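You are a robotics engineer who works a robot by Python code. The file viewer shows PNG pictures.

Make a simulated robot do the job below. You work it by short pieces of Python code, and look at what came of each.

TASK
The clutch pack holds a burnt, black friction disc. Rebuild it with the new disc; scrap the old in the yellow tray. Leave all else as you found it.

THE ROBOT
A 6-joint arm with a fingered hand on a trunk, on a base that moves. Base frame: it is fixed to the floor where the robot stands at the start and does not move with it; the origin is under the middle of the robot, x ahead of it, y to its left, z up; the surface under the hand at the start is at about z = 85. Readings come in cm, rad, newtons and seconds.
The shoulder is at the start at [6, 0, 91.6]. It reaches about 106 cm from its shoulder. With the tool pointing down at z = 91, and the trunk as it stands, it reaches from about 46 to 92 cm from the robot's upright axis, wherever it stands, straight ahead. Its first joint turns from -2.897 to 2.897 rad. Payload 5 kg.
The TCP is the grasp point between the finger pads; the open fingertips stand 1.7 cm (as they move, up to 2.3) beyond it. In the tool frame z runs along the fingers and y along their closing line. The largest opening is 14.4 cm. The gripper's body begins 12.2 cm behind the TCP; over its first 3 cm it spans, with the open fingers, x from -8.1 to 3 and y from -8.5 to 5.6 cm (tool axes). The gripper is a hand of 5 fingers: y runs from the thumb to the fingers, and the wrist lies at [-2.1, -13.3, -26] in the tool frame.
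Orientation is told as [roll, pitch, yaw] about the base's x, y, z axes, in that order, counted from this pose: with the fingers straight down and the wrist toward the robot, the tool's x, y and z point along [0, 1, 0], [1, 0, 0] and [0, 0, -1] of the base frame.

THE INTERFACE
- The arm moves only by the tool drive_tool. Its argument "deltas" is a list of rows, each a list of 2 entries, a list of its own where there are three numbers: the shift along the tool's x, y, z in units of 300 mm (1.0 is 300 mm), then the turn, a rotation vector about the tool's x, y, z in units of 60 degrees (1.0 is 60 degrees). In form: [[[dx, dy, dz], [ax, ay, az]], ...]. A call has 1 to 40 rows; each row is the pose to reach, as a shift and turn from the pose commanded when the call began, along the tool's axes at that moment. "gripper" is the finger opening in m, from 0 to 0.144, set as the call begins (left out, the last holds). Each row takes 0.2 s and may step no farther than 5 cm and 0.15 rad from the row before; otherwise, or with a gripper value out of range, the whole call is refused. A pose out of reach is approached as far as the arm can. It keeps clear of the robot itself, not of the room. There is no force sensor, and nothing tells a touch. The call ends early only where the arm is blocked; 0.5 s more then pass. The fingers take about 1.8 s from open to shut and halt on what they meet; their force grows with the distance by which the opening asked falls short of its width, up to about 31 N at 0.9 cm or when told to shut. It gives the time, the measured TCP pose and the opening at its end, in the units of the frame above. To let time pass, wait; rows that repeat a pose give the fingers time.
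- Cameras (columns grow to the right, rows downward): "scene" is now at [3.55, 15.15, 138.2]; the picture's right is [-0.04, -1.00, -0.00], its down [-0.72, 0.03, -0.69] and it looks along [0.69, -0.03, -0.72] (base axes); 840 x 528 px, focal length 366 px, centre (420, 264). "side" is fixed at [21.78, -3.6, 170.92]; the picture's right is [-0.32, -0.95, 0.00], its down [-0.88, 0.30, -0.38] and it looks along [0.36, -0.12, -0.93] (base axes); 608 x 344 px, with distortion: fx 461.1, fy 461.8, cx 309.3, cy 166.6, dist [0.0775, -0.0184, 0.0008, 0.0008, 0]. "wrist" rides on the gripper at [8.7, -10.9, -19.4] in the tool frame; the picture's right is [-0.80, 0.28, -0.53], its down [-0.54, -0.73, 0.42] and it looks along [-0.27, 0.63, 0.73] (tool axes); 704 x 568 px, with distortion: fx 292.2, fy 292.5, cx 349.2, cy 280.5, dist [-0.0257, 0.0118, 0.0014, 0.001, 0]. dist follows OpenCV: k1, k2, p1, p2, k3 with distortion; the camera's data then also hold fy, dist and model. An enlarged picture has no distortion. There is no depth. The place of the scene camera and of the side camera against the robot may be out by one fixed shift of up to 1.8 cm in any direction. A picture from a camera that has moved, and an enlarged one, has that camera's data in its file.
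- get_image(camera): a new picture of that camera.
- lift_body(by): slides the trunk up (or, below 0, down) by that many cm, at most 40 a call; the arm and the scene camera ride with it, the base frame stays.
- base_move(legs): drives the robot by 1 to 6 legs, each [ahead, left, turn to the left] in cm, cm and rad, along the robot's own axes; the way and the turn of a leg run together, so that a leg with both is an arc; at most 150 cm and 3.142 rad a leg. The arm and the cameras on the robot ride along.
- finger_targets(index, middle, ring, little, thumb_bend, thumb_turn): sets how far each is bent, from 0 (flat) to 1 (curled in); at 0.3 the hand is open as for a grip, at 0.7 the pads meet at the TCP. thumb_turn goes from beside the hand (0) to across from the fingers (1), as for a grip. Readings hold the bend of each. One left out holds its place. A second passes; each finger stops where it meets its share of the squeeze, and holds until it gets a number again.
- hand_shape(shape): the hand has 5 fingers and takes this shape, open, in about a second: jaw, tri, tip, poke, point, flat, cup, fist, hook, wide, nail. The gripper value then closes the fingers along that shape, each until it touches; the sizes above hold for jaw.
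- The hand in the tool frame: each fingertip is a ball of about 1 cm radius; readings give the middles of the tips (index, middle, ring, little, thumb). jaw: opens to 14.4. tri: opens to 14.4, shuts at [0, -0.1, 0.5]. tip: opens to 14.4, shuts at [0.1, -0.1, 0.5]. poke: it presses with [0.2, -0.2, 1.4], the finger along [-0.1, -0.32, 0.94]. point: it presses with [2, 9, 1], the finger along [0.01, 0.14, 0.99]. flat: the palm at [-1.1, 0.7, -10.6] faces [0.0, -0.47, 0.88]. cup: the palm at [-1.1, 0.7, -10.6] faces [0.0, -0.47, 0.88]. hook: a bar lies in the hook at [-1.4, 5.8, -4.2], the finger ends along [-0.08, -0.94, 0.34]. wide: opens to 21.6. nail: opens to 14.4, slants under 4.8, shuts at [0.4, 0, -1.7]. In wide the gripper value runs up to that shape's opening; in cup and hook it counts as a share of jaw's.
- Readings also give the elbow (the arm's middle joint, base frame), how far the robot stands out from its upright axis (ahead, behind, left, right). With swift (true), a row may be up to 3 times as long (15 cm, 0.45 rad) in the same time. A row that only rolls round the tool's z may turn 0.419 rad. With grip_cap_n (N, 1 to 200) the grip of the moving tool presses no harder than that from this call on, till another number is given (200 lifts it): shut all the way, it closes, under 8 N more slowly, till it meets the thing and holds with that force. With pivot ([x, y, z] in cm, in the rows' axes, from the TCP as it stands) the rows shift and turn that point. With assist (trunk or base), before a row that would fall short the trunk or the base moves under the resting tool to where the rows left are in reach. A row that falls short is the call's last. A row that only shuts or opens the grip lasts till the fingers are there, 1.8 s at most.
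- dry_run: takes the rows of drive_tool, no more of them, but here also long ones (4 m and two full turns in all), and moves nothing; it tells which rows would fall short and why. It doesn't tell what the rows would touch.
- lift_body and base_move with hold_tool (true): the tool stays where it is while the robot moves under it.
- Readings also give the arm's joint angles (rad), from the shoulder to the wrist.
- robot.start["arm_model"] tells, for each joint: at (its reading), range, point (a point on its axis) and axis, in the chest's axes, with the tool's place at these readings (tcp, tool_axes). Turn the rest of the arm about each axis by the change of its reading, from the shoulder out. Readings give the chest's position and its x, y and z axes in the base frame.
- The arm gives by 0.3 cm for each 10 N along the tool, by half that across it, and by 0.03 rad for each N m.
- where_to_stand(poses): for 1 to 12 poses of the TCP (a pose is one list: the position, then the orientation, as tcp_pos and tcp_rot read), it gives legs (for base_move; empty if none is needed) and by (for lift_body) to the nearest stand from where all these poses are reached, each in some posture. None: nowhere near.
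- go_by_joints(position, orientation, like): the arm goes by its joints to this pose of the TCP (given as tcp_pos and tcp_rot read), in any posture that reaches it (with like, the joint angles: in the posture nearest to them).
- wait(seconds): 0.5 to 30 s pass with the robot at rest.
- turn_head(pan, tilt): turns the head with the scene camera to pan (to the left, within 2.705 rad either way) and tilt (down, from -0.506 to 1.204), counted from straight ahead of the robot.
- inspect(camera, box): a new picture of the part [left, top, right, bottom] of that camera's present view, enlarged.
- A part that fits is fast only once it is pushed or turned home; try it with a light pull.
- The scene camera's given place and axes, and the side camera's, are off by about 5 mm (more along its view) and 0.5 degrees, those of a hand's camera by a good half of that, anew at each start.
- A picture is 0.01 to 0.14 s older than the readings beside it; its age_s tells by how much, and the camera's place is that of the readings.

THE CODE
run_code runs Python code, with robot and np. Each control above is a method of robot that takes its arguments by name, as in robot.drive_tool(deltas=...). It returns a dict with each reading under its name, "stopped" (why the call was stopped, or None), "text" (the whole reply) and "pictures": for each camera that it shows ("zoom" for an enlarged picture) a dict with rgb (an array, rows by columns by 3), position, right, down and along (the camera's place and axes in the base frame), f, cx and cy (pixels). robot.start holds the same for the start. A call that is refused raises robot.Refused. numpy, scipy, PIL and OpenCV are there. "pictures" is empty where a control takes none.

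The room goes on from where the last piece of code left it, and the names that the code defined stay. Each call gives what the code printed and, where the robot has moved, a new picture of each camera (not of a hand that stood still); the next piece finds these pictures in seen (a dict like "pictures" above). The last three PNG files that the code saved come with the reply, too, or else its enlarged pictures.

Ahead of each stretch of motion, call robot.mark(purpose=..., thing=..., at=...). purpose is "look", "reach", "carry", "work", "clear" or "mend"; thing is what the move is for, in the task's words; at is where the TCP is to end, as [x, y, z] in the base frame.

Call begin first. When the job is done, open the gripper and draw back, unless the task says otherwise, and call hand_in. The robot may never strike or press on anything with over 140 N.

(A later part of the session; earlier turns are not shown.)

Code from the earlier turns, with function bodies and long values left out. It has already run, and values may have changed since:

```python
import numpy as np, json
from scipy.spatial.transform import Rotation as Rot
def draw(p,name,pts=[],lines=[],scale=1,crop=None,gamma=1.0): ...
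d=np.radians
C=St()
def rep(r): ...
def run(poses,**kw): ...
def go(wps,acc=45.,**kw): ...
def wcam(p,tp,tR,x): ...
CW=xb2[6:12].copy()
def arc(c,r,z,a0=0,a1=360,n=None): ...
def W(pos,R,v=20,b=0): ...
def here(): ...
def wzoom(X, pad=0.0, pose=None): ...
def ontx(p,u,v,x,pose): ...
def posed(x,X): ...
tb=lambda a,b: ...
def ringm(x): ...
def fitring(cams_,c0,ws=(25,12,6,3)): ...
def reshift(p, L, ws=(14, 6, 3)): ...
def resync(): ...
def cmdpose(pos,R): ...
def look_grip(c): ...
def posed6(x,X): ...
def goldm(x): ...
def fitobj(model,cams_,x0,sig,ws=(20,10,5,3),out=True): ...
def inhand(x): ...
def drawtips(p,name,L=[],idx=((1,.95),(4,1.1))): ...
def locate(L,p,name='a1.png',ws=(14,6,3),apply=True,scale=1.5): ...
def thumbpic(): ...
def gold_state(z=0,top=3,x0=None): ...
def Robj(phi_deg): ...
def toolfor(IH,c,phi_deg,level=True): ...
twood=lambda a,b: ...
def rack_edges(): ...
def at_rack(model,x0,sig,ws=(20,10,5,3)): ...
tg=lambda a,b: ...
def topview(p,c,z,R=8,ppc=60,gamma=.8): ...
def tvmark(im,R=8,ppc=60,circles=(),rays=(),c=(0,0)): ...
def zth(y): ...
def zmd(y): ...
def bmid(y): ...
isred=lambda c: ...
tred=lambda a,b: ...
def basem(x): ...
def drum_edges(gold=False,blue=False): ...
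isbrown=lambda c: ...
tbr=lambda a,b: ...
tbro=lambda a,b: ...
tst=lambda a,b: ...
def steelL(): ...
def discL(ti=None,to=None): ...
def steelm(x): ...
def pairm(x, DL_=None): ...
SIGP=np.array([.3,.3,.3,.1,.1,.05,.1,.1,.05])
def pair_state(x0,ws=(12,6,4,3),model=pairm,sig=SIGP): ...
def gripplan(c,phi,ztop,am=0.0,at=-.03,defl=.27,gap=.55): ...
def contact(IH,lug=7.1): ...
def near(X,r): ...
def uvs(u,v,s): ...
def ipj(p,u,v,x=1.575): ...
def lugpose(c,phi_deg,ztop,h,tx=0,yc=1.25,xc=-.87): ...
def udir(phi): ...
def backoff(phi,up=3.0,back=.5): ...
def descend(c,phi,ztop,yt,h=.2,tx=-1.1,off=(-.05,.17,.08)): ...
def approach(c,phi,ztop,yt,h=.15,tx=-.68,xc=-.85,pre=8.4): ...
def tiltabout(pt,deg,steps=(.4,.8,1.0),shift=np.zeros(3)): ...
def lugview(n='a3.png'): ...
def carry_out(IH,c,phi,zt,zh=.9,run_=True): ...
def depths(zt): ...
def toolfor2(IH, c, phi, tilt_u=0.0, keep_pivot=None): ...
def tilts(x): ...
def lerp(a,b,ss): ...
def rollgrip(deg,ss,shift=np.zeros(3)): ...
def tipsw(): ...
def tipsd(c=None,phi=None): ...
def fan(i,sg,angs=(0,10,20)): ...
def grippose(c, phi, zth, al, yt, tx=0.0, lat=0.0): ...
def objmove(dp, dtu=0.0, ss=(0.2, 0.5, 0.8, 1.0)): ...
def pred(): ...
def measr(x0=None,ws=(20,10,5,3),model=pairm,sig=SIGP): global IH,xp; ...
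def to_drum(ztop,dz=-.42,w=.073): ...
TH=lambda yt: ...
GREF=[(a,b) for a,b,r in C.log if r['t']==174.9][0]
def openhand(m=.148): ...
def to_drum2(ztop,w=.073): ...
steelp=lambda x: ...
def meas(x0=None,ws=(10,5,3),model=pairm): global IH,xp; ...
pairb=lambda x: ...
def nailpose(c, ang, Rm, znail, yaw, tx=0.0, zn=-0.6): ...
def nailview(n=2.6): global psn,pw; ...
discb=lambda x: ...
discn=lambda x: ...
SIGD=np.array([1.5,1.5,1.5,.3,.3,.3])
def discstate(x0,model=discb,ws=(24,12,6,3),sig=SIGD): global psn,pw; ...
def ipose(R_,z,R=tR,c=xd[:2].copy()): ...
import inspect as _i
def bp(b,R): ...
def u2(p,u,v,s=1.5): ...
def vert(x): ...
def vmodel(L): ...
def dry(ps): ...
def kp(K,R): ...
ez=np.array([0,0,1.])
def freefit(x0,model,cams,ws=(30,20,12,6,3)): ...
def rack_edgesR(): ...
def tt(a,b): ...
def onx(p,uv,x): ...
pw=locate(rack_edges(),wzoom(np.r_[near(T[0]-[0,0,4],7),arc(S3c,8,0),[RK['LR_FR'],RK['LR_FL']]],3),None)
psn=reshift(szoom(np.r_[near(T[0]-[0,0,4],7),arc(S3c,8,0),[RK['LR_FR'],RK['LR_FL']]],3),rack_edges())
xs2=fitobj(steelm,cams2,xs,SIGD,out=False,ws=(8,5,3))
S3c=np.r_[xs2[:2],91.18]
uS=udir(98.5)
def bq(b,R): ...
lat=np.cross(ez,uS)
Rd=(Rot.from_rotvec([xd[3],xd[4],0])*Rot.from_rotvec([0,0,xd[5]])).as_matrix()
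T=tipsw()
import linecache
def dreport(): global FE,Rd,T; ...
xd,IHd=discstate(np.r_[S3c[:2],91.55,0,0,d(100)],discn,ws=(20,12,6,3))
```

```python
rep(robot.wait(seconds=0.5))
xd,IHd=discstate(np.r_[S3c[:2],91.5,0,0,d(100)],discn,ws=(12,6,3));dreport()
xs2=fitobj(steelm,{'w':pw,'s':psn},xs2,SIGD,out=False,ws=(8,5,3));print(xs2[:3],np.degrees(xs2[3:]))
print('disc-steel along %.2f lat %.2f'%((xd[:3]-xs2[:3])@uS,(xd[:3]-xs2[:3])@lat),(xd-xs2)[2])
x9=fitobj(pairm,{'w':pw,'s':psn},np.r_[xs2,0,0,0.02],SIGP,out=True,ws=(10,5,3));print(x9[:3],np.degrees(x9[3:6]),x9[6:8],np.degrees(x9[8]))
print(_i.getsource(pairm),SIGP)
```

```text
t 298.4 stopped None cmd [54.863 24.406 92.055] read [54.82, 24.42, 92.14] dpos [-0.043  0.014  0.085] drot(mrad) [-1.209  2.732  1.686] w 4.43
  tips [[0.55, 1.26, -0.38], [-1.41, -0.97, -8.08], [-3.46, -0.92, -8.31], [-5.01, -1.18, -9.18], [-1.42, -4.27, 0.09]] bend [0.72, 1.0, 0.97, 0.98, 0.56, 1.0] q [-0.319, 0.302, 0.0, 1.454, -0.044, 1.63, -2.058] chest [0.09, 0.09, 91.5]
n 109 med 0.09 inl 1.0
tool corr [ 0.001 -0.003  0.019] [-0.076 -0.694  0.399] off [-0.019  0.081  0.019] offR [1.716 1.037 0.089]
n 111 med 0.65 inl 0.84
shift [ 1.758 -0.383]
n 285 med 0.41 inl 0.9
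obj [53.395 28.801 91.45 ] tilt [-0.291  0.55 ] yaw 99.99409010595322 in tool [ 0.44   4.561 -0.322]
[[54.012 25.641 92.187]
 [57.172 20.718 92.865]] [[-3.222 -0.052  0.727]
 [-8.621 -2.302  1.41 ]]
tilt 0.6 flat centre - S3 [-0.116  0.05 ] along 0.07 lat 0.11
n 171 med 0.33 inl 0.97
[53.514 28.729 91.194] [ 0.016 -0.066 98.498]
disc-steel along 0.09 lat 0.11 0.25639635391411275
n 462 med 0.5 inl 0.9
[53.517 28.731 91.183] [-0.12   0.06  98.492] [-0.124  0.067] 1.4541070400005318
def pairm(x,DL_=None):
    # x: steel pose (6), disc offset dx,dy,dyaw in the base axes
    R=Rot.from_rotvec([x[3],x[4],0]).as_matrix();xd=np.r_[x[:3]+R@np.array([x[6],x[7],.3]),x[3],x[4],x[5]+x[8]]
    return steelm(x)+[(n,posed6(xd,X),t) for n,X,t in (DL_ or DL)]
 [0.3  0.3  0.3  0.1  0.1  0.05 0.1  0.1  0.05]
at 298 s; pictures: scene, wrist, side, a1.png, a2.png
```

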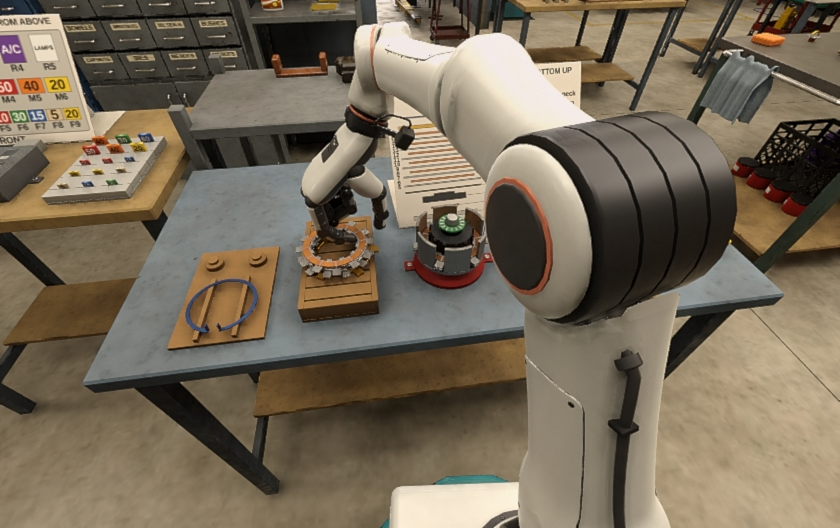

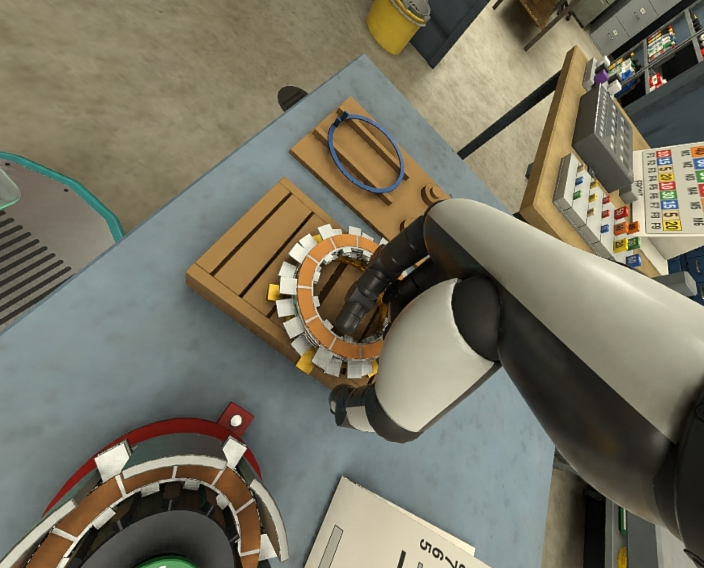

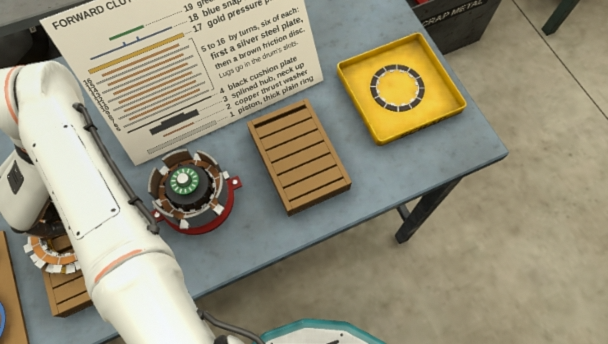

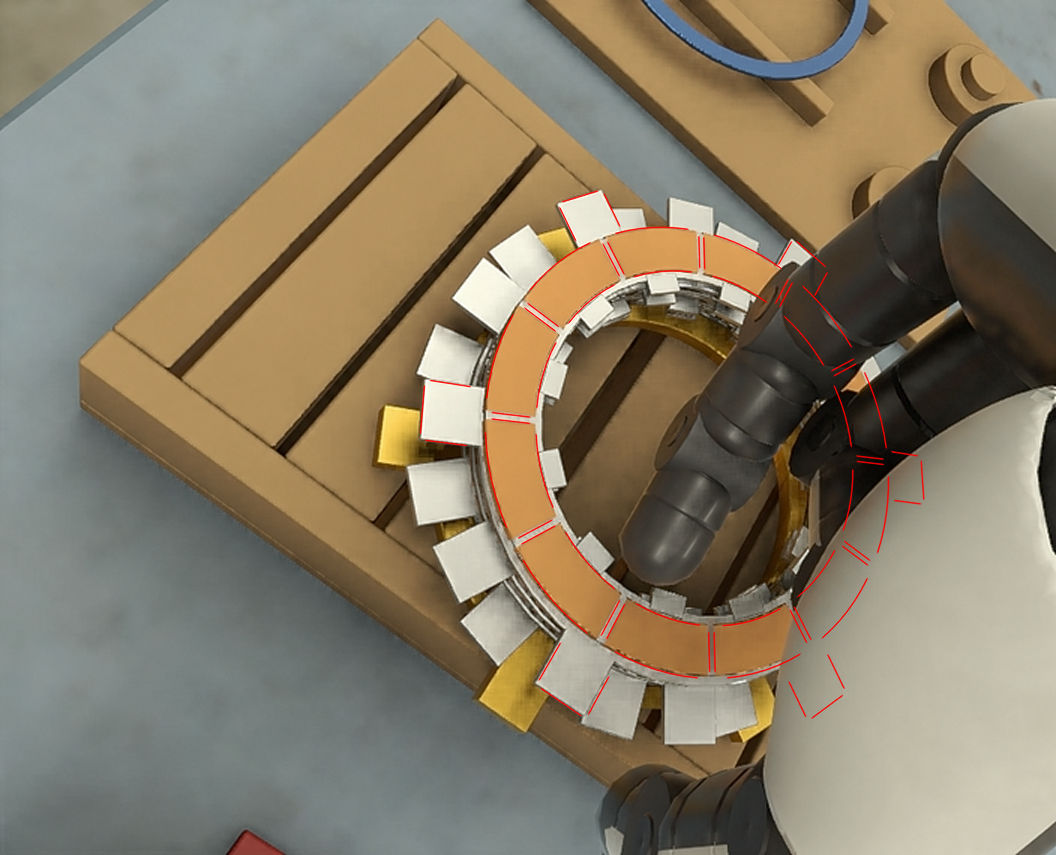

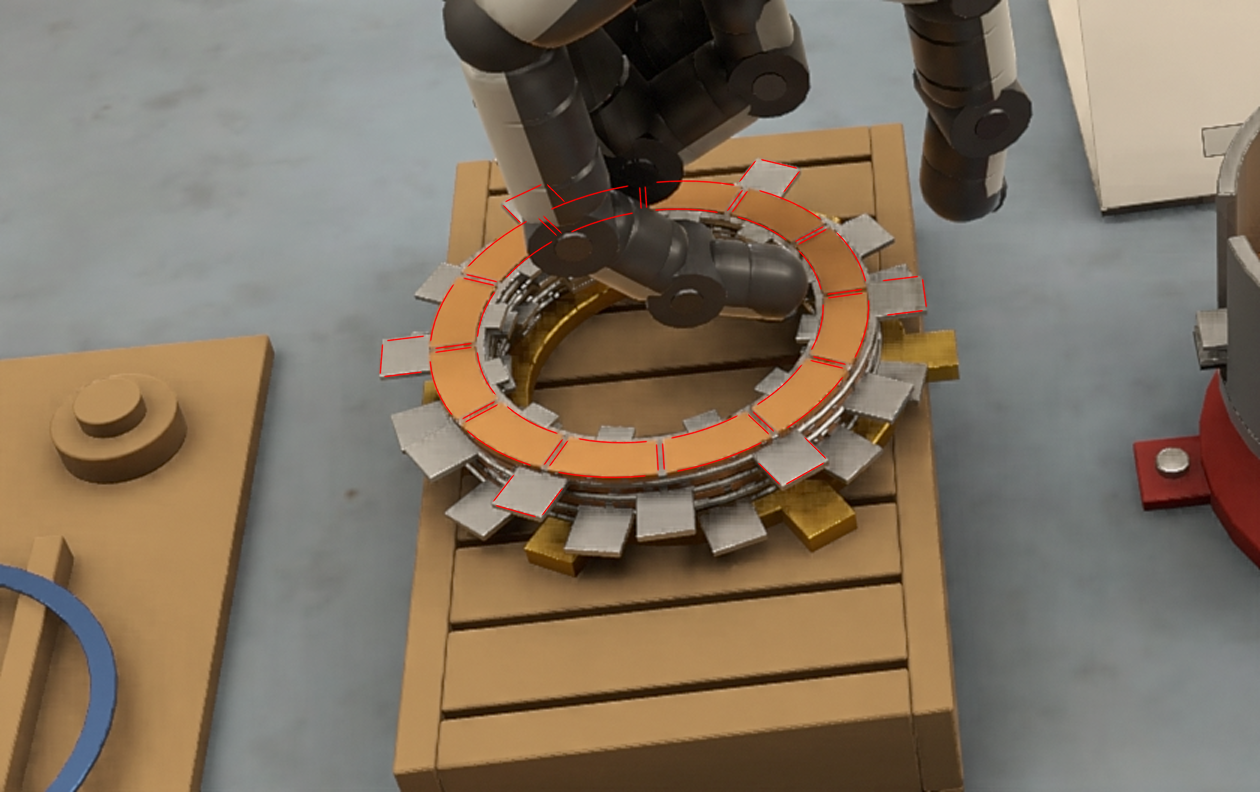

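```python
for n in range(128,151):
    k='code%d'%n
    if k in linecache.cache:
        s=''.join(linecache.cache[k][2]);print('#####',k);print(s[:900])
print(GREF,TH(-4.8))
for l in C.log:
    r=l[2]
    if 186<r['t']<229: print(r['t'],l[0],r['fingertips'][1],r['fingertips'][4],r['bend'][1],r['bend'][4])
```

```text
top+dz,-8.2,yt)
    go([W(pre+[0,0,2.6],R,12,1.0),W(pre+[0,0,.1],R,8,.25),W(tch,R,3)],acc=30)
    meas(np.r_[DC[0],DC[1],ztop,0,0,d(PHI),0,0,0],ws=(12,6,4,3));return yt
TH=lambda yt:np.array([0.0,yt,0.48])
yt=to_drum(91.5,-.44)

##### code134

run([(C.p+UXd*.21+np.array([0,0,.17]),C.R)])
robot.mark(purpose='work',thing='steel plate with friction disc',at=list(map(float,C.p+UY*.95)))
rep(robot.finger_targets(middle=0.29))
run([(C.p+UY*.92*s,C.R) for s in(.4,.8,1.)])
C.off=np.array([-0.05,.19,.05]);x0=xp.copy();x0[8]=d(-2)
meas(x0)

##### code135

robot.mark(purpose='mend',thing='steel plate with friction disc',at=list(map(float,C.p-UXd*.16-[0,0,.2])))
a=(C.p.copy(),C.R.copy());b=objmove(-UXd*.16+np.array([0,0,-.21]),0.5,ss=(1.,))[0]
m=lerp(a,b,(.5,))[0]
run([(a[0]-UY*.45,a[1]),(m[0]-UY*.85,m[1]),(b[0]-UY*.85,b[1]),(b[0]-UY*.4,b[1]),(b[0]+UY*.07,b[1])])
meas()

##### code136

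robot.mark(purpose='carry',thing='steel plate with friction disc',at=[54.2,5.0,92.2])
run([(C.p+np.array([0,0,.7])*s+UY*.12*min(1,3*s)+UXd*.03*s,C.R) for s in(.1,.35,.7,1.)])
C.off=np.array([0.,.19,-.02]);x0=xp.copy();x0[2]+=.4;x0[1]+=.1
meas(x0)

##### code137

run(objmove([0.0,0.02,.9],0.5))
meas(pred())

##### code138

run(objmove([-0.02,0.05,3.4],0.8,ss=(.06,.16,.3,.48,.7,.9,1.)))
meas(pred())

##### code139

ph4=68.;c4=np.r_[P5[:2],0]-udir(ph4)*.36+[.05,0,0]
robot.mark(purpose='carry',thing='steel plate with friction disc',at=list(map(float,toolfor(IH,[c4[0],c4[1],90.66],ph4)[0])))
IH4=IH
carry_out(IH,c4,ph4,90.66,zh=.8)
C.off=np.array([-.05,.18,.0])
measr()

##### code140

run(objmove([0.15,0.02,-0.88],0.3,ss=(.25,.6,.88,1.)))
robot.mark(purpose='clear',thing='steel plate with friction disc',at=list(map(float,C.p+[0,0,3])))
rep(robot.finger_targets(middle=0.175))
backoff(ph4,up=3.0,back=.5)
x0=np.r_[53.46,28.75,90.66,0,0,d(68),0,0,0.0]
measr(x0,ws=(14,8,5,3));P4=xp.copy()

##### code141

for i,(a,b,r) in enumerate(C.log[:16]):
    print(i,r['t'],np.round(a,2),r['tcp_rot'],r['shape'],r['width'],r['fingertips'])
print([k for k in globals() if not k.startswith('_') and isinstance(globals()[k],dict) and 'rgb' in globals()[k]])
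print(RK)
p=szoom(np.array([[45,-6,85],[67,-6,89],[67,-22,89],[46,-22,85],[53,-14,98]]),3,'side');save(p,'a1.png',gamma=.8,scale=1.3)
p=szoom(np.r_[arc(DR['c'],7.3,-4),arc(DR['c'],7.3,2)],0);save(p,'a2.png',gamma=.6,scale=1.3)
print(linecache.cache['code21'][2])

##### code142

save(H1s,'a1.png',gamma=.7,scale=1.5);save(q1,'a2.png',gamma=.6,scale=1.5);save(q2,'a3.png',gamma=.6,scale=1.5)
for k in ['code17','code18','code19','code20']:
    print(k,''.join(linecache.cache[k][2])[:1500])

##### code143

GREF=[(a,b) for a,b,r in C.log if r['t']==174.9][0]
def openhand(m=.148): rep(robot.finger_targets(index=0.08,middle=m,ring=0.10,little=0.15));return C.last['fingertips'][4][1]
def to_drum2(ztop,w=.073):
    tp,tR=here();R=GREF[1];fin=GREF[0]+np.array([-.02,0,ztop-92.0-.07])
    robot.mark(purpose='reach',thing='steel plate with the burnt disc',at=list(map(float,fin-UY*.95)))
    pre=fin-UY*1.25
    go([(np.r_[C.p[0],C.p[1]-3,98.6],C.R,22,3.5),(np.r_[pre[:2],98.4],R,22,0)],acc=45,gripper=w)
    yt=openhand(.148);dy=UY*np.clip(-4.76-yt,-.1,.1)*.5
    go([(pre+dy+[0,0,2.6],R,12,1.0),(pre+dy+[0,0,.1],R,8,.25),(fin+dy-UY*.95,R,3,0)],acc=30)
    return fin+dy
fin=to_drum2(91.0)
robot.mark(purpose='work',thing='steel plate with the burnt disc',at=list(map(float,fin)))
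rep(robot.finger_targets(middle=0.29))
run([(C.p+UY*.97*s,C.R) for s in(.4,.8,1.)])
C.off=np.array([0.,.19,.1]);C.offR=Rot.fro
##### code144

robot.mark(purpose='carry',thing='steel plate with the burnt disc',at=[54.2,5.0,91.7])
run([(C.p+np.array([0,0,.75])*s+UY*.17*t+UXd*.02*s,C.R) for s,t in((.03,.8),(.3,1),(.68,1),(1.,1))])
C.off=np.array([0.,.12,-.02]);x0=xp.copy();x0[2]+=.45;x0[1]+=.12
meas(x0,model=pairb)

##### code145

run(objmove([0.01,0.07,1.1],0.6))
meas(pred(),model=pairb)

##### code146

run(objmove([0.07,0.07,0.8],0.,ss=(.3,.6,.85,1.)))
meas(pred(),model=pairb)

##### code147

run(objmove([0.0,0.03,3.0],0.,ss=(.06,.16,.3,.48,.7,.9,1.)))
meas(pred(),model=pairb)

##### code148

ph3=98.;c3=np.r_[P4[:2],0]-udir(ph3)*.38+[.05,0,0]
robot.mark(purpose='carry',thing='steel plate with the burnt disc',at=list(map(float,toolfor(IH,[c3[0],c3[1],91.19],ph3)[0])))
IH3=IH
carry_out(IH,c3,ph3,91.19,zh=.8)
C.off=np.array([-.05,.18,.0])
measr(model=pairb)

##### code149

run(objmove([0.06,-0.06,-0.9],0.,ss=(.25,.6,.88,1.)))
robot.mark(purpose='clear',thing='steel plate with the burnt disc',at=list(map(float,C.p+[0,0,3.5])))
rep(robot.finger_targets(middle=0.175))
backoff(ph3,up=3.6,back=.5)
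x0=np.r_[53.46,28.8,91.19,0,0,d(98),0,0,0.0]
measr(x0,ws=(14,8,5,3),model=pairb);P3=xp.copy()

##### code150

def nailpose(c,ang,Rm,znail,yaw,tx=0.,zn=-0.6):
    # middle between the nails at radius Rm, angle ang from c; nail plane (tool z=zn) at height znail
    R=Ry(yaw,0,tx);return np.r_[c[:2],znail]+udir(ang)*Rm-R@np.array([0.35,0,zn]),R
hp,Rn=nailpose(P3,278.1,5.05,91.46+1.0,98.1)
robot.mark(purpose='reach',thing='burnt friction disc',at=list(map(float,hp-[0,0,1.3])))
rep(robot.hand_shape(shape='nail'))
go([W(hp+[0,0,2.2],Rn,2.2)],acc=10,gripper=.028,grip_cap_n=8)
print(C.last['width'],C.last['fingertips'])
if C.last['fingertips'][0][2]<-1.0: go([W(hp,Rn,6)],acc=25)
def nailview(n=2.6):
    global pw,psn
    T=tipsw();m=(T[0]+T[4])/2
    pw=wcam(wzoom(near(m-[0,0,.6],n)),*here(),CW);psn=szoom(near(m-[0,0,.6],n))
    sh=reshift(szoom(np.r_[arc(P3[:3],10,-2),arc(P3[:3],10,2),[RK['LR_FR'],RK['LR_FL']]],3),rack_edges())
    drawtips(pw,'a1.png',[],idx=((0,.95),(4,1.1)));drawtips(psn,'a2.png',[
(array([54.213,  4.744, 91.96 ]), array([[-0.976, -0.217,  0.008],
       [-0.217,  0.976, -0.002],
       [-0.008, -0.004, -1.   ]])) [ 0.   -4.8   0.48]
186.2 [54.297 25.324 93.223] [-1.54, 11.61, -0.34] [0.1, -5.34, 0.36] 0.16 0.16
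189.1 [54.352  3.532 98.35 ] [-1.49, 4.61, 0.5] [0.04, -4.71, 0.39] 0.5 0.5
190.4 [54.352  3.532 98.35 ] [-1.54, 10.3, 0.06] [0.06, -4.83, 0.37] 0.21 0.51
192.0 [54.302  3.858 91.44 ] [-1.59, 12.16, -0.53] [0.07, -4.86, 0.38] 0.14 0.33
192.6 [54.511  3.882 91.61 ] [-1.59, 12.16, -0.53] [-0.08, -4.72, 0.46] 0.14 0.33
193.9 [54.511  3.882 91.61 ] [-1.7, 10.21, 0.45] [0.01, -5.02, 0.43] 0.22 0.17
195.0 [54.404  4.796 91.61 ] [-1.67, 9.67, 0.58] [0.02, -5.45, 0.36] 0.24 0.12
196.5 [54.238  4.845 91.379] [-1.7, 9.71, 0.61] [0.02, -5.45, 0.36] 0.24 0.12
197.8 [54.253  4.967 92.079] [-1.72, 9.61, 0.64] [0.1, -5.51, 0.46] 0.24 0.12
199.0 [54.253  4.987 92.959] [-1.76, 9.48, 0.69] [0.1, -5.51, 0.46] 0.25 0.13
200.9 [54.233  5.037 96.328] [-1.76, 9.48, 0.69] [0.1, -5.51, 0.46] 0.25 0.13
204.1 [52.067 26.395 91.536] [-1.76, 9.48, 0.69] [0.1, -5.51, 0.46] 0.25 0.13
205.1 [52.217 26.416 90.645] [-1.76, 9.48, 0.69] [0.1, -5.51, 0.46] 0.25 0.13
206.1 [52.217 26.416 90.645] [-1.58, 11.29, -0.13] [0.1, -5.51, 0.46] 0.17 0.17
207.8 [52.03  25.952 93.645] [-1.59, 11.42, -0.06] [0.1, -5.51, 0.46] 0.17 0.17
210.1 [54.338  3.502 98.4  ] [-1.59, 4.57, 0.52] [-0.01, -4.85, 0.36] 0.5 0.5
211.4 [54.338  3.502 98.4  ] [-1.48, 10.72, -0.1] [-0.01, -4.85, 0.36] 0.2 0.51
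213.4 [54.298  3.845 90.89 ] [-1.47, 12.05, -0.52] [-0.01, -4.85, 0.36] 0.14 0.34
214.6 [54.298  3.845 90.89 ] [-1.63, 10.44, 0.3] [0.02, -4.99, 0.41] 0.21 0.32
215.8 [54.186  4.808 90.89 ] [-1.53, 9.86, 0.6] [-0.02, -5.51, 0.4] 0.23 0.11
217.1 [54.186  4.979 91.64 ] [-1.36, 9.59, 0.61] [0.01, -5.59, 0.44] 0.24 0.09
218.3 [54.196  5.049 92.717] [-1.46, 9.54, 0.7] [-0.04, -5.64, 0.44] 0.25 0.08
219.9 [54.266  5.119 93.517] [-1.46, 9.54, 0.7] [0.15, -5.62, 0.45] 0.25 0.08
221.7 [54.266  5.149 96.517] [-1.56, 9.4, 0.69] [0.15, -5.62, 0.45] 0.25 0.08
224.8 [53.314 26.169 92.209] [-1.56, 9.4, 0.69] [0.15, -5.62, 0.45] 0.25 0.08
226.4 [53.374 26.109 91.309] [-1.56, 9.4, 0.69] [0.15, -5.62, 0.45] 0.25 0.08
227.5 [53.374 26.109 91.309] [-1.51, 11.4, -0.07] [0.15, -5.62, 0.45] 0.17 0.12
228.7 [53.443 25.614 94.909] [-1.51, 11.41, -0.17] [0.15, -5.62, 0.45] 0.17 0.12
at 298 s; pictures: none, as the robot has not moved
```

```python
P3=x9.copy();xp=P3.copy();ph=np.degrees(P3[5])
C.off=np.array([-.03,.12,.02]);C.offR=Rot.from_rotvec([.002,.001,0]).as_matrix()
pre,Rg=grippose(P3,ph,P3[2]-.48,-8.55,-4.8)
robot.mark(purpose='reach',thing='steel plate with the new disc',at=list(np.round(pre,1)))
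go([(C.p+[0,.15,2.2],C.R,14,1.0),W(pre+[0,0,5.4],Rg,14)],acc=45)
rep(robot.hand_shape(shape='jaw'))
go([W(pre+[0,0,4.0],Rg,1.6)],acc=10,gripper=.073,grip_cap_n=200)
if C.last['width']>7.6: rep(robot.wait(seconds=.5))
yt=openhand(.148)
def down_on(Pp,ph,yt,dz=-.48):
    pre,Rg=grippose(Pp,ph,Pp[2]+dz,-8.55,yt);tch,_=grippose(Pp,ph,Pp[2]+dz,-8.27,yt)
    go([W(pre+[0,0,2.2],Rg,10,.8),W(pre+[0,0,.1],Rg,8,.25),W(tch,Rg,3)],acc=30)
down_on(P3,ph,yt)
measr(P3.copy(),ws=(12,8,5,3))
```

```text
t 300.1 stopped None cmd [53.609 24.802 96.563] read [53.46, 25.0, 96.6] dpos [-0.149  0.198  0.037] drot(mrad) [ 1.282 -0.22  -2.721] w 4.62
  tips [[0.84, 0.93, -0.12], [-1.41, -0.97, -8.08], [-3.46, -0.92, -8.31], [-5.01, -1.18, -9.18], [-1.52, -4.71, 0.21]] bend [0.72, 1.0, 0.97, 0.98, 0.58, 1.0] q [-0.232, 0.264, 0.0, 1.45, 0.103, 1.765, -2.218] chest [0.09, 0.08, 91.5]
t 301.0 stopped None cmd [53.609 24.802 96.563] read [53.45, 25.01, 96.56] dpos [-0.159  0.208 -0.003] drot(mrad) [ 1.752  1.966 -2.724] w 13.07
  tips [[0.81, 7.25, 0.66], [-1.57, 7.13, 0.66], [-3.88, 7.24, 0.24], [-6.1, 6.48, -2.01], [0.03, -8.01, 0.28]] bend [0.33, 0.36, 0.36, 0.42, 0.34, 0.98] q [-0.234, 0.265, 0.0, 1.449, 0.101, 1.766, -2.218] chest [0.09, 0.09, 91.5]
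t 303.1 stopped None cmd [53.609 24.802 95.163] read [53.47, 24.95, 95.31] dpos [-0.139  0.148  0.147] drot(mrad) [ 0.313 -0.469 -4.721] w 7.25
  tips [[0.87, 4.57, 0.6], [-1.54, 4.71, 0.51], [-3.95, 4.67, 0.02], [-5.93, 5.01, -1.7], [0.17, -4.51, 0.39]] bend [0.5, 0.49, 0.5, 0.5, 0.51, 1.0] q [-0.232, 0.265, 0.0, 1.482, 0.119, 1.73, -2.22] chest [0.09, 0.08, 91.5]
t 304.4 stopped None cmd [53.609 24.802 95.163] read [53.46, 24.96, 95.32] dpos [-0.149  0.158  0.157] drot(mrad) [ 2.25   0.029 -2.721] w 13.68
  tips [[1.13, 10.29, -0.67], [-1.61, 10.48, -0.06], [-4.16, 10.57, -1.15], [-6.53, 8.65, -2.97], [0.01, -4.76, 0.3]] bend [0.21, 0.21, 0.19, 0.24, 0.53, 0.99] q [-0.232, 0.265, 0.0, 1.482, 0.12, 1.73, -2.222] chest [0.09, 0.08, 91.5]
t 305.9 stopped None cmd [53.577 25.041 91.163] read [53.49, 25.17, 91.16] dpos [-0.087  0.129 -0.003] drot(mrad) [ 0.313 -0.469 -4.721] w 15.97
  tips [[1.34, 12.37, -2.09], [-1.56, 12.18, -0.5], [-4.43, 12.23, -1.94], [-6.92, 9.39, -3.72], [0.13, -4.82, 0.44]] bend [0.08, 0.14, 0.1, 0.15, 0.35, 1.0] q [-0.236, 0.284, 0.0, 1.555, 0.171, 1.632, -2.232] chest [0.09, 0.08, 91.5]
n 111 med 0.14 inl 0.99
tool corr [ 0.01   0.013 -0.031] [-1.14  -0.374 -1.318] off [-0.02   0.133 -0.011] offR [ 2.174 -1.843 -8.038]
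n 114 med 0.46 inl 0.9
shift [ 3.216 -0.707]
n 505 med 0.64 inl 0.85
obj [53.502 28.78  91.156] tilt [-0.109  0.02 ] yaw 98.6318814899961 in tool [-0.821  3.512 -0.003]
mid from lug end 1.60 lateral 0.08 above top 0.51
thumb from lug end 1.28 lateral 0.16 above top -0.46
disc [-0.186 -0.072] [0.427] tilt_u -0.1 pivot 0.0 span 17.11
[[52.116 37.368 91.65 ]
 [54.601 20.466 90.715]]
at 306 s; pictures: scene, wrist, side, a1.png, a2.png
```

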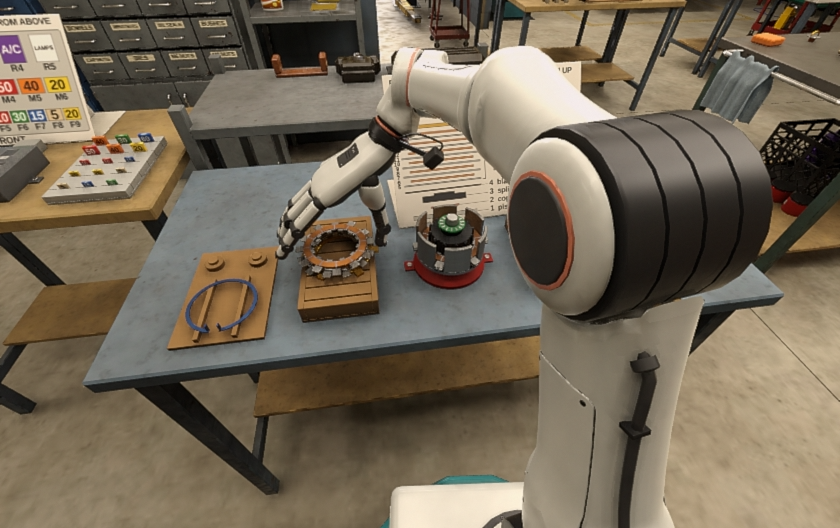

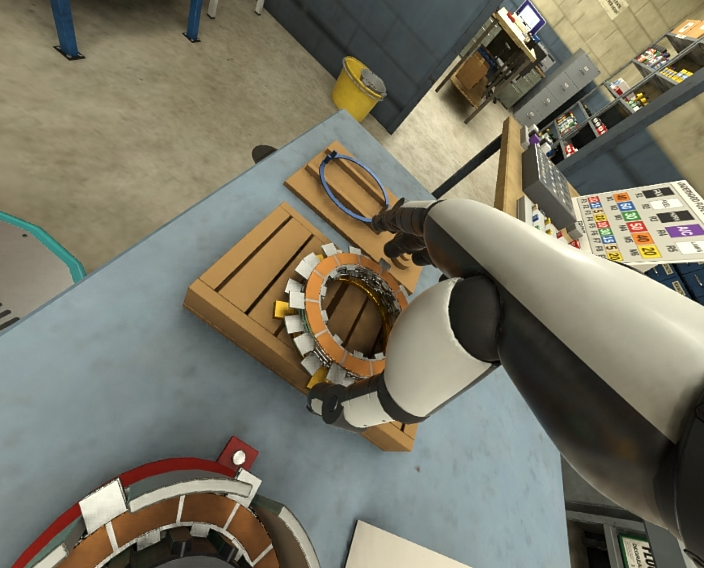

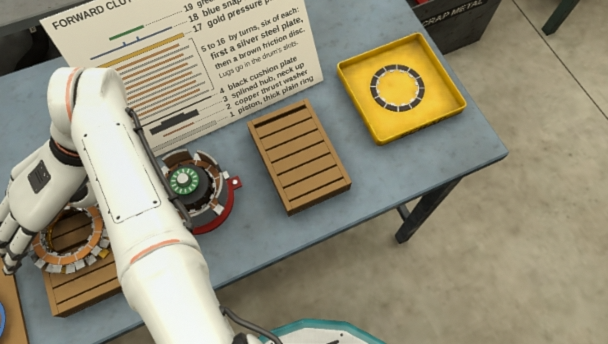

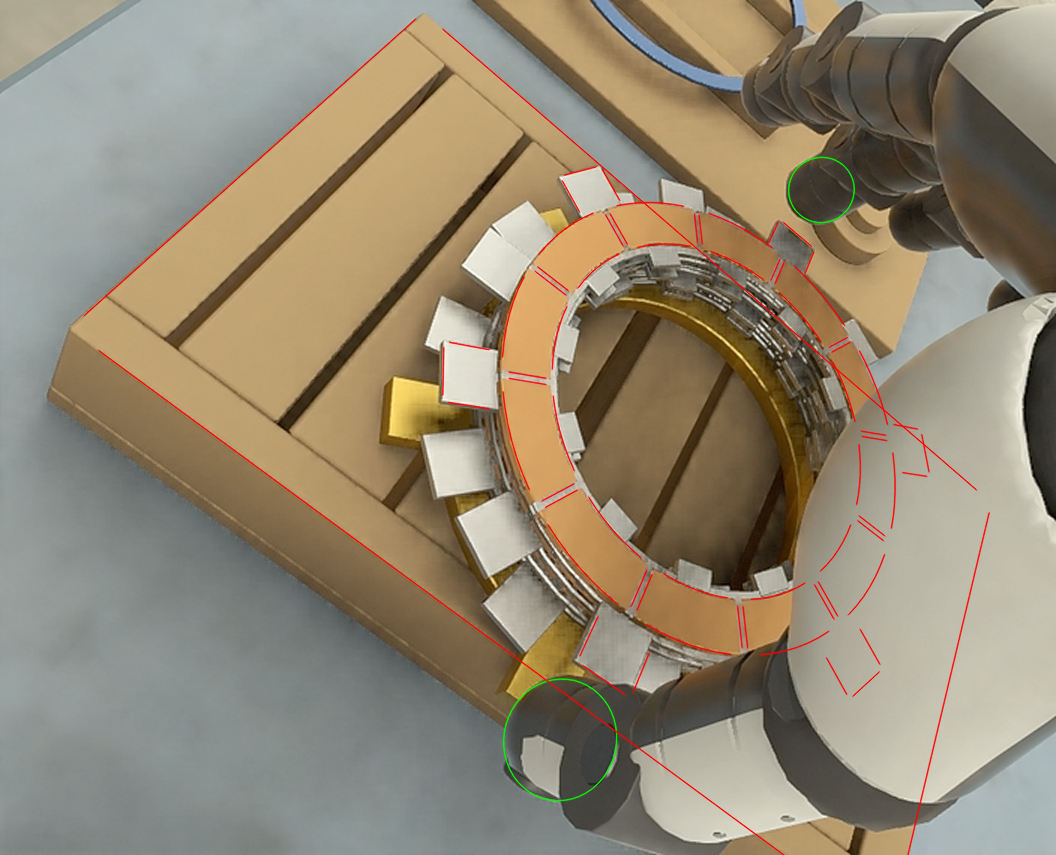

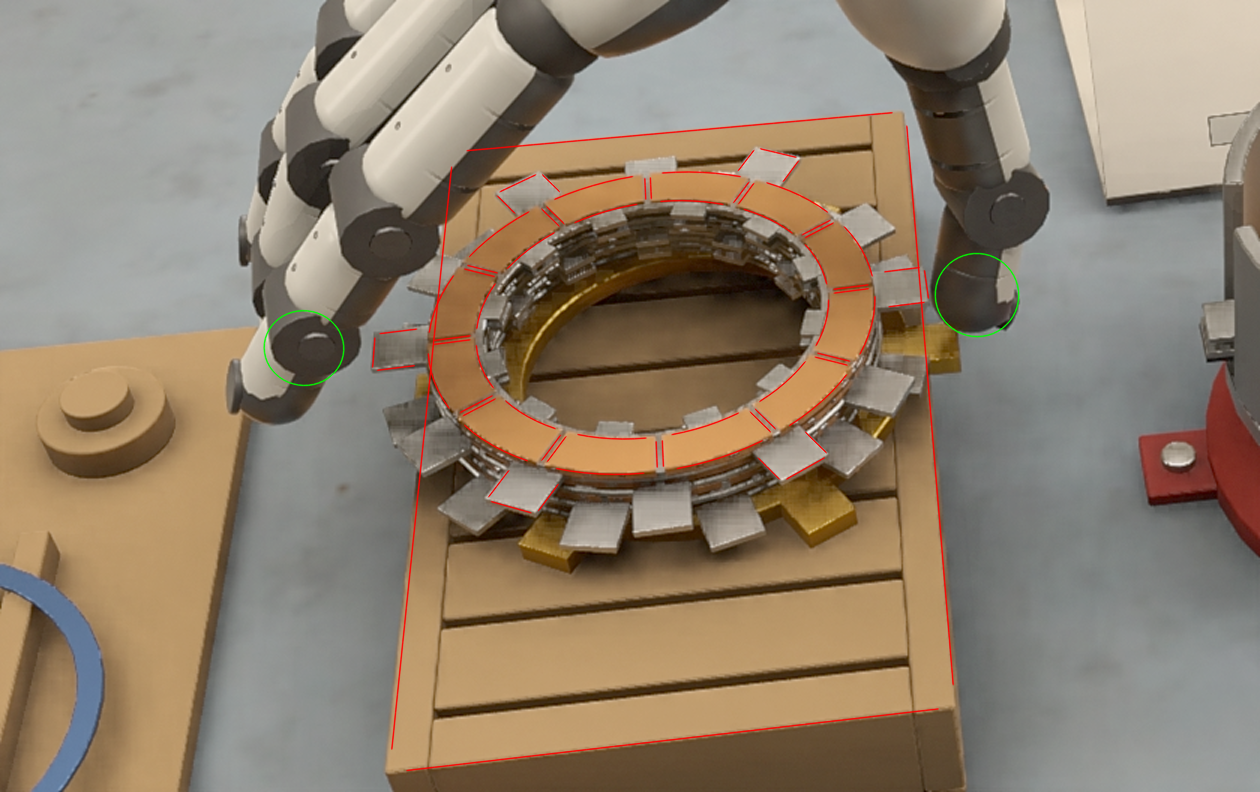

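```python
def closefit(x0,model=pairm):
    p_=wcam(wzoom(arc(x0[:3],7.2,0),2),*here(),CW)
    x=fitobj(model,{'w':p_},x0,np.r_[.3,.3,.02,.005,.005,.05,.2,.2,.05],out=False,ws=(8,5,3));print('close',x[:3],np.degrees(x[5]),x[6:8],np.degrees(x[8]))
    draw(p_,'a3.png',lines=[(X,(255,0,0)) for _,X,_ in model(x)],scale=1.5,gamma=.9);return x
closefit(xp)
robot.mark(purpose='work',thing='steel plate with the new disc',at=list(np.round(C.p,1)))
u=udir(ph);v=np.cross(ez,u)
run([(C.p+u*.16-v*.1,C.R)])
rep(robot.finger_targets(middle=0.29))
rep(robot.wait(seconds=.8))
x0=xp.copy();x0[:3]-=u*.45
measr(x0,ws=(20,10,5,3));closefit(xp)
```

```text
n 266 med 0.34 inl 0.89
close [53.498 28.842 91.05 ] 98.54327244530474 [-0.18  -0.083] 0.5363607441943338
t 306.4 stopped None cmd [53.653 25.214 91.163] read [53.63, 25.29, 91.25] dpos [-0.023  0.076  0.087] drot(mrad) [ 0.313 -0.469 -4.721] w 16.03
  tips [[1.34, 12.37, -2.09], [-1.56, 12.18, -0.5], [-4.43, 12.23, -1.94], [-6.92, 9.39, -3.72], [0.15, -4.87, 0.41]] bend [0.08, 0.14, 0.1, 0.15, 0.35, 1.0] q [-0.239, 0.286, 0.0, 1.55, 0.171, 1.63, -2.227] chest [0.09, 0.08, 91.5]
t 307.5 stopped None cmd [53.653 25.214 91.163] read [53.58, 25.24, 91.32] dpos [-0.073  0.026  0.157] drot(mrad) [ 4.908  1.742 -3.722] w 16.88
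  tips [[1.34, 12.37, -2.09], [-1.47, 9.99, 0.37], [-4.43, 12.23, -1.94], [-6.8, 9.44, -3.71], [0.2, -5.71, 0.42]] bend [0.08, 0.23, 0.1, 0.15, 0.33, 1.0] q [-0.237, 0.286, 0.0, 1.552, 0.178, 1.63, -2.232] chest [0.09, 0.09, 91.5]
t 308.3 stopped None cmd [53.653 25.214 91.163] read [53.59, 25.2, 91.28] dpos [-0.063 -0.014  0.117] drot(mrad) [ 2.972  1.242 -5.722] w 17.05
  tips [[1.34, 12.37, -2.09], [-1.48, 9.75, 0.5], [-4.43, 12.23, -1.94], [-6.8, 9.44, -3.71], [0.12, -5.84, 0.29]] bend [0.08, 0.23, 0.1, 0.15, 0.32, 1.0] q [-0.237, 0.286, 0.0, 1.552, 0.176, 1.63, -2.232] chest [0.09, 0.08, 91.5]
n 115 med 0.09 inl 0.99
tool corr [-0.002  0.064  0.05 ] [-0.584 -0.718 -0.254] off [-0.022  0.197  0.039] offR [ 5.395 -0.474 -7.97 ]
n 118 med 0.49 inl 0.86
shift [ 3.046 -0.656]
n 449 med 0.47 inl 0.91
obj [53.741 27.612 91.181] tilt [-0.217 -0.039] yaw 98.59841773915863 in tool [-0.641  2.109  0.029]
mid from lug end 0.59 lateral -0.11 above top -0.42
thumb from lug end 0.88 lateral 0.00 above top -0.32
disc [-0.193 -0.063] [0.644] tilt_u -0.2 pivot -0.0 span 15.67
[[52.702 35.23  90.734]
 [54.931 19.717 90.895]]
n 230 med 0.35 inl 0.91
close [53.742 27.677 91.075] 98.63582166898155 [-0.182 -0.08 ] 0.5862469882206097
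at 308 s; pictures: scene, wrist, side, a1.png, a2.png, a3.png
```

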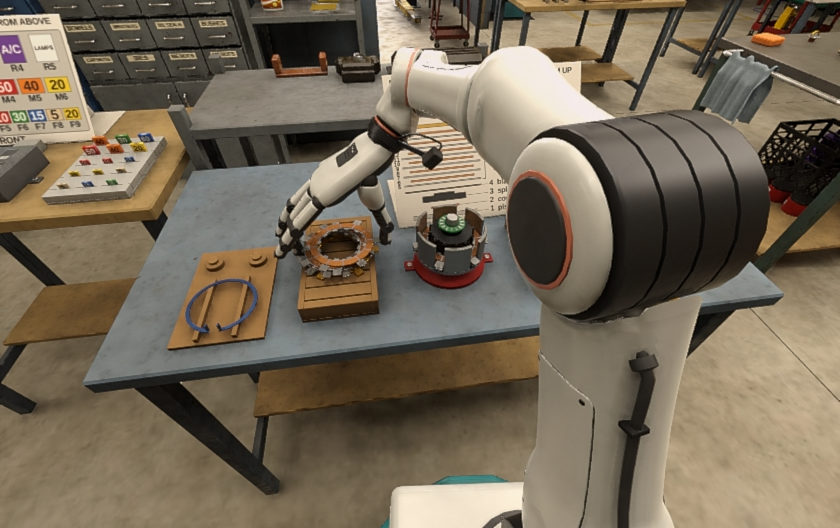

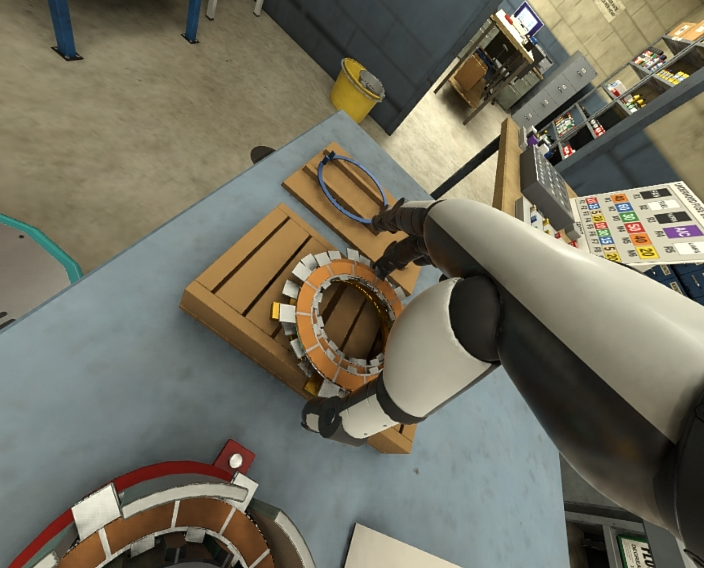

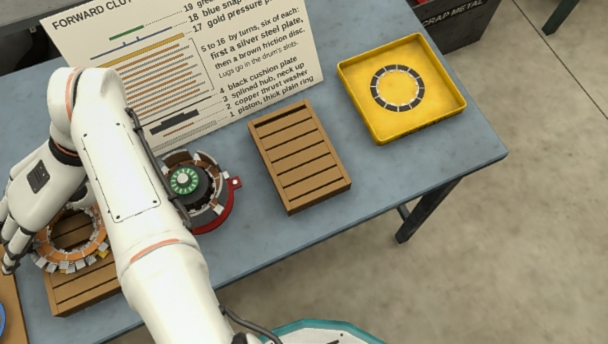

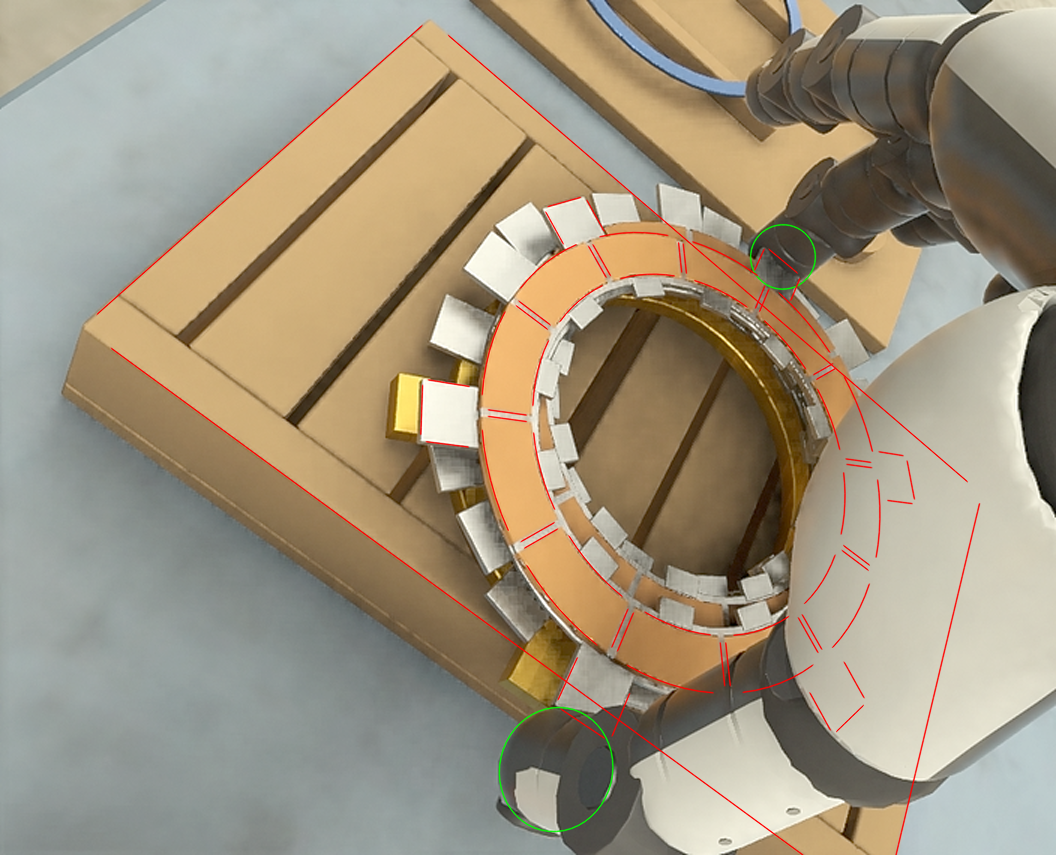

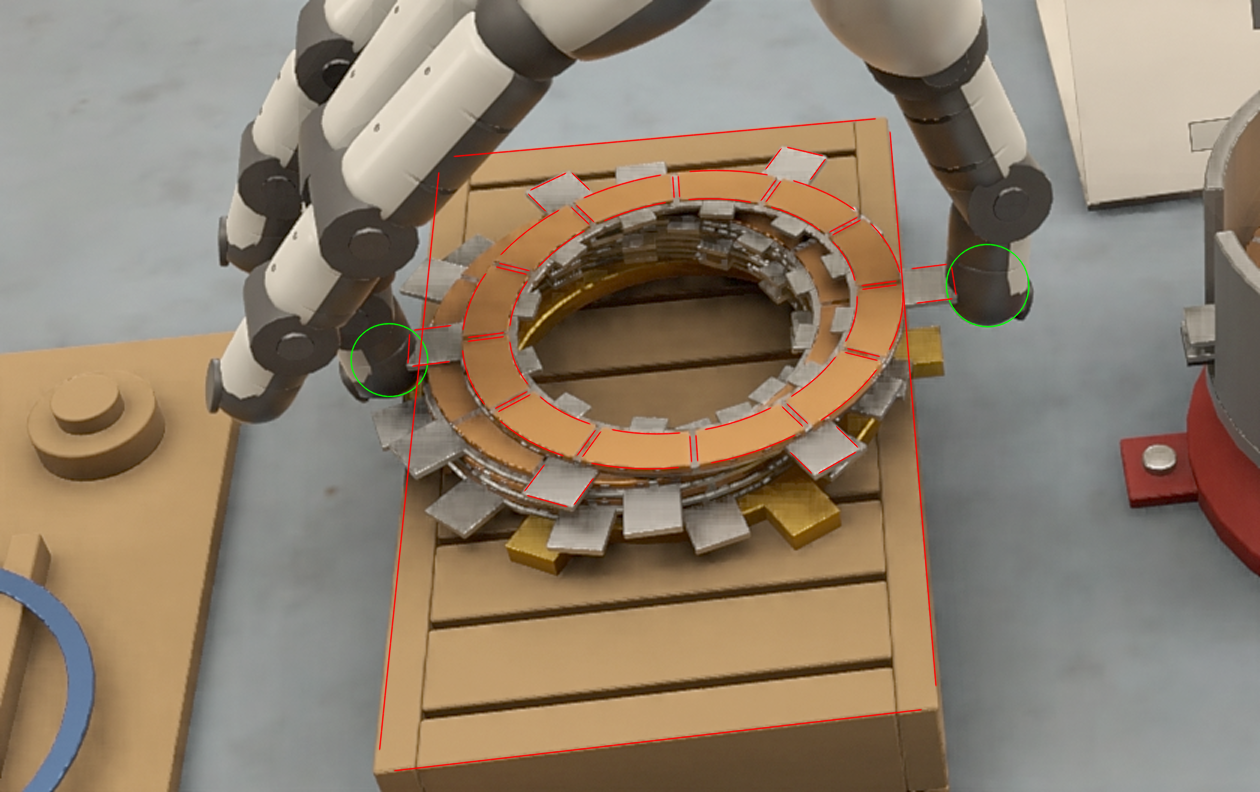

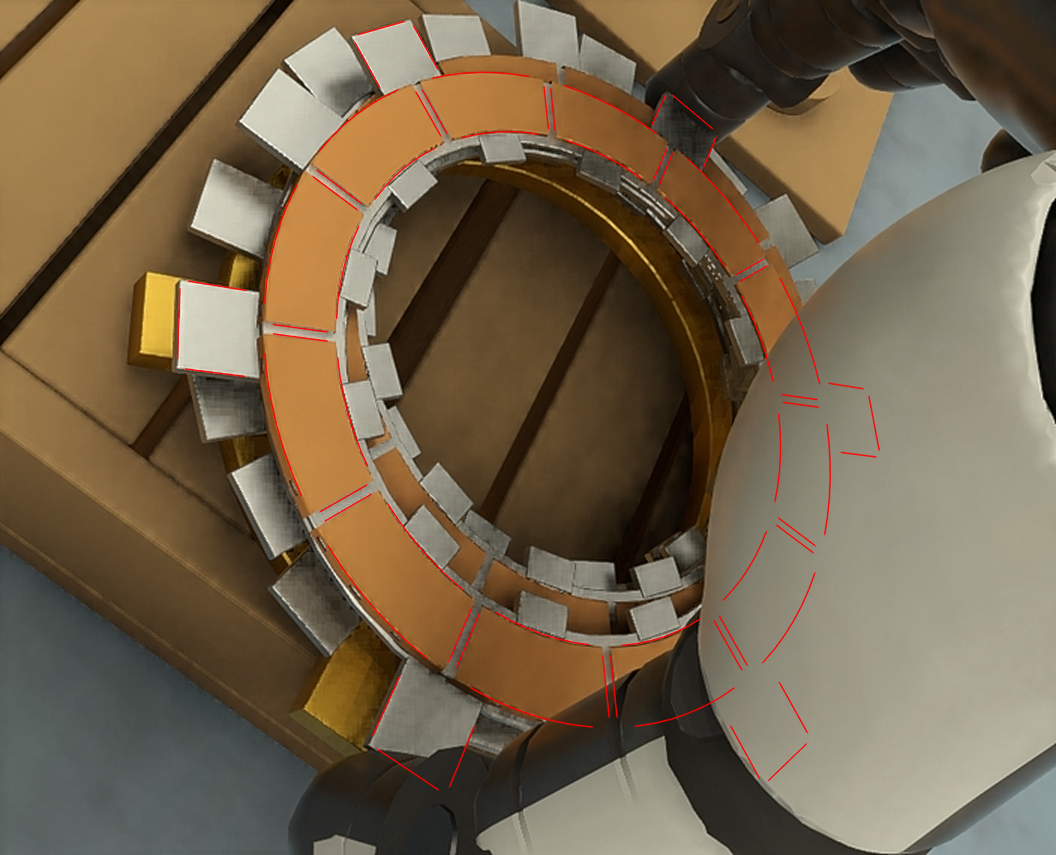

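```python
robot.mark(purpose='carry',thing='steel plate with the new disc',at=list(np.round(C.p+[0,0,1],1)))
run([(C.p+np.array([0,0,1.0])*s,C.R) for s in(.08,.3,.62,.88,1.)])
measr(pred(),ws=(20,10,5,3))
```

```text
t 309.6 stopped None cmd [53.653 25.214 92.163] read [53.56, 25.35, 92.4] dpos [-0.093  0.136  0.237] drot(mrad) [-1.873  0.003 -3.723] w 17.12
  tips [[1.34, 12.37, -2.09], [-1.48, 9.75, 0.5], [-4.43, 12.23, -1.94], [-6.8, 9.44, -3.71], [0.03, -6.0, 0.26]] bend [0.08, 0.24, 0.1, 0.15, 0.12, 1.0] q [-0.241, 0.281, 0.0, 1.531, 0.157, 1.655, -2.222] chest [0.09, 0.08, 91.5]
n 127 med 0.11 inl 0.96
tool corr [-0.016 -0.021  0.059] [-0.882 -0.514 -1.345] off [-0.038  0.176  0.098] offR [ 0.248 -1.507 -7.069]
n 115 med 0.46 inl 0.81
shift [ 2.802 -0.62 ]
n 480 med 0.51 inl 0.9
obj [53.727 27.516 92.153] tilt [-0.576 -4.037] yaw 98.79500230142868 in tool [-0.626  2.035  0.105]
mid from lug end 0.67 lateral -0.12 above top -0.26
thumb from lug end 0.96 lateral -0.07 above top -0.31
disc [-0.195 -0.065] [0.645] tilt_u -1.2 pivot -3.9 span 15.82
[[52.678 35.206 91.742]
 [55.046 19.563 92.015]]
at 310 s; pictures: scene, wrist, side, a1.png, a2.png
```

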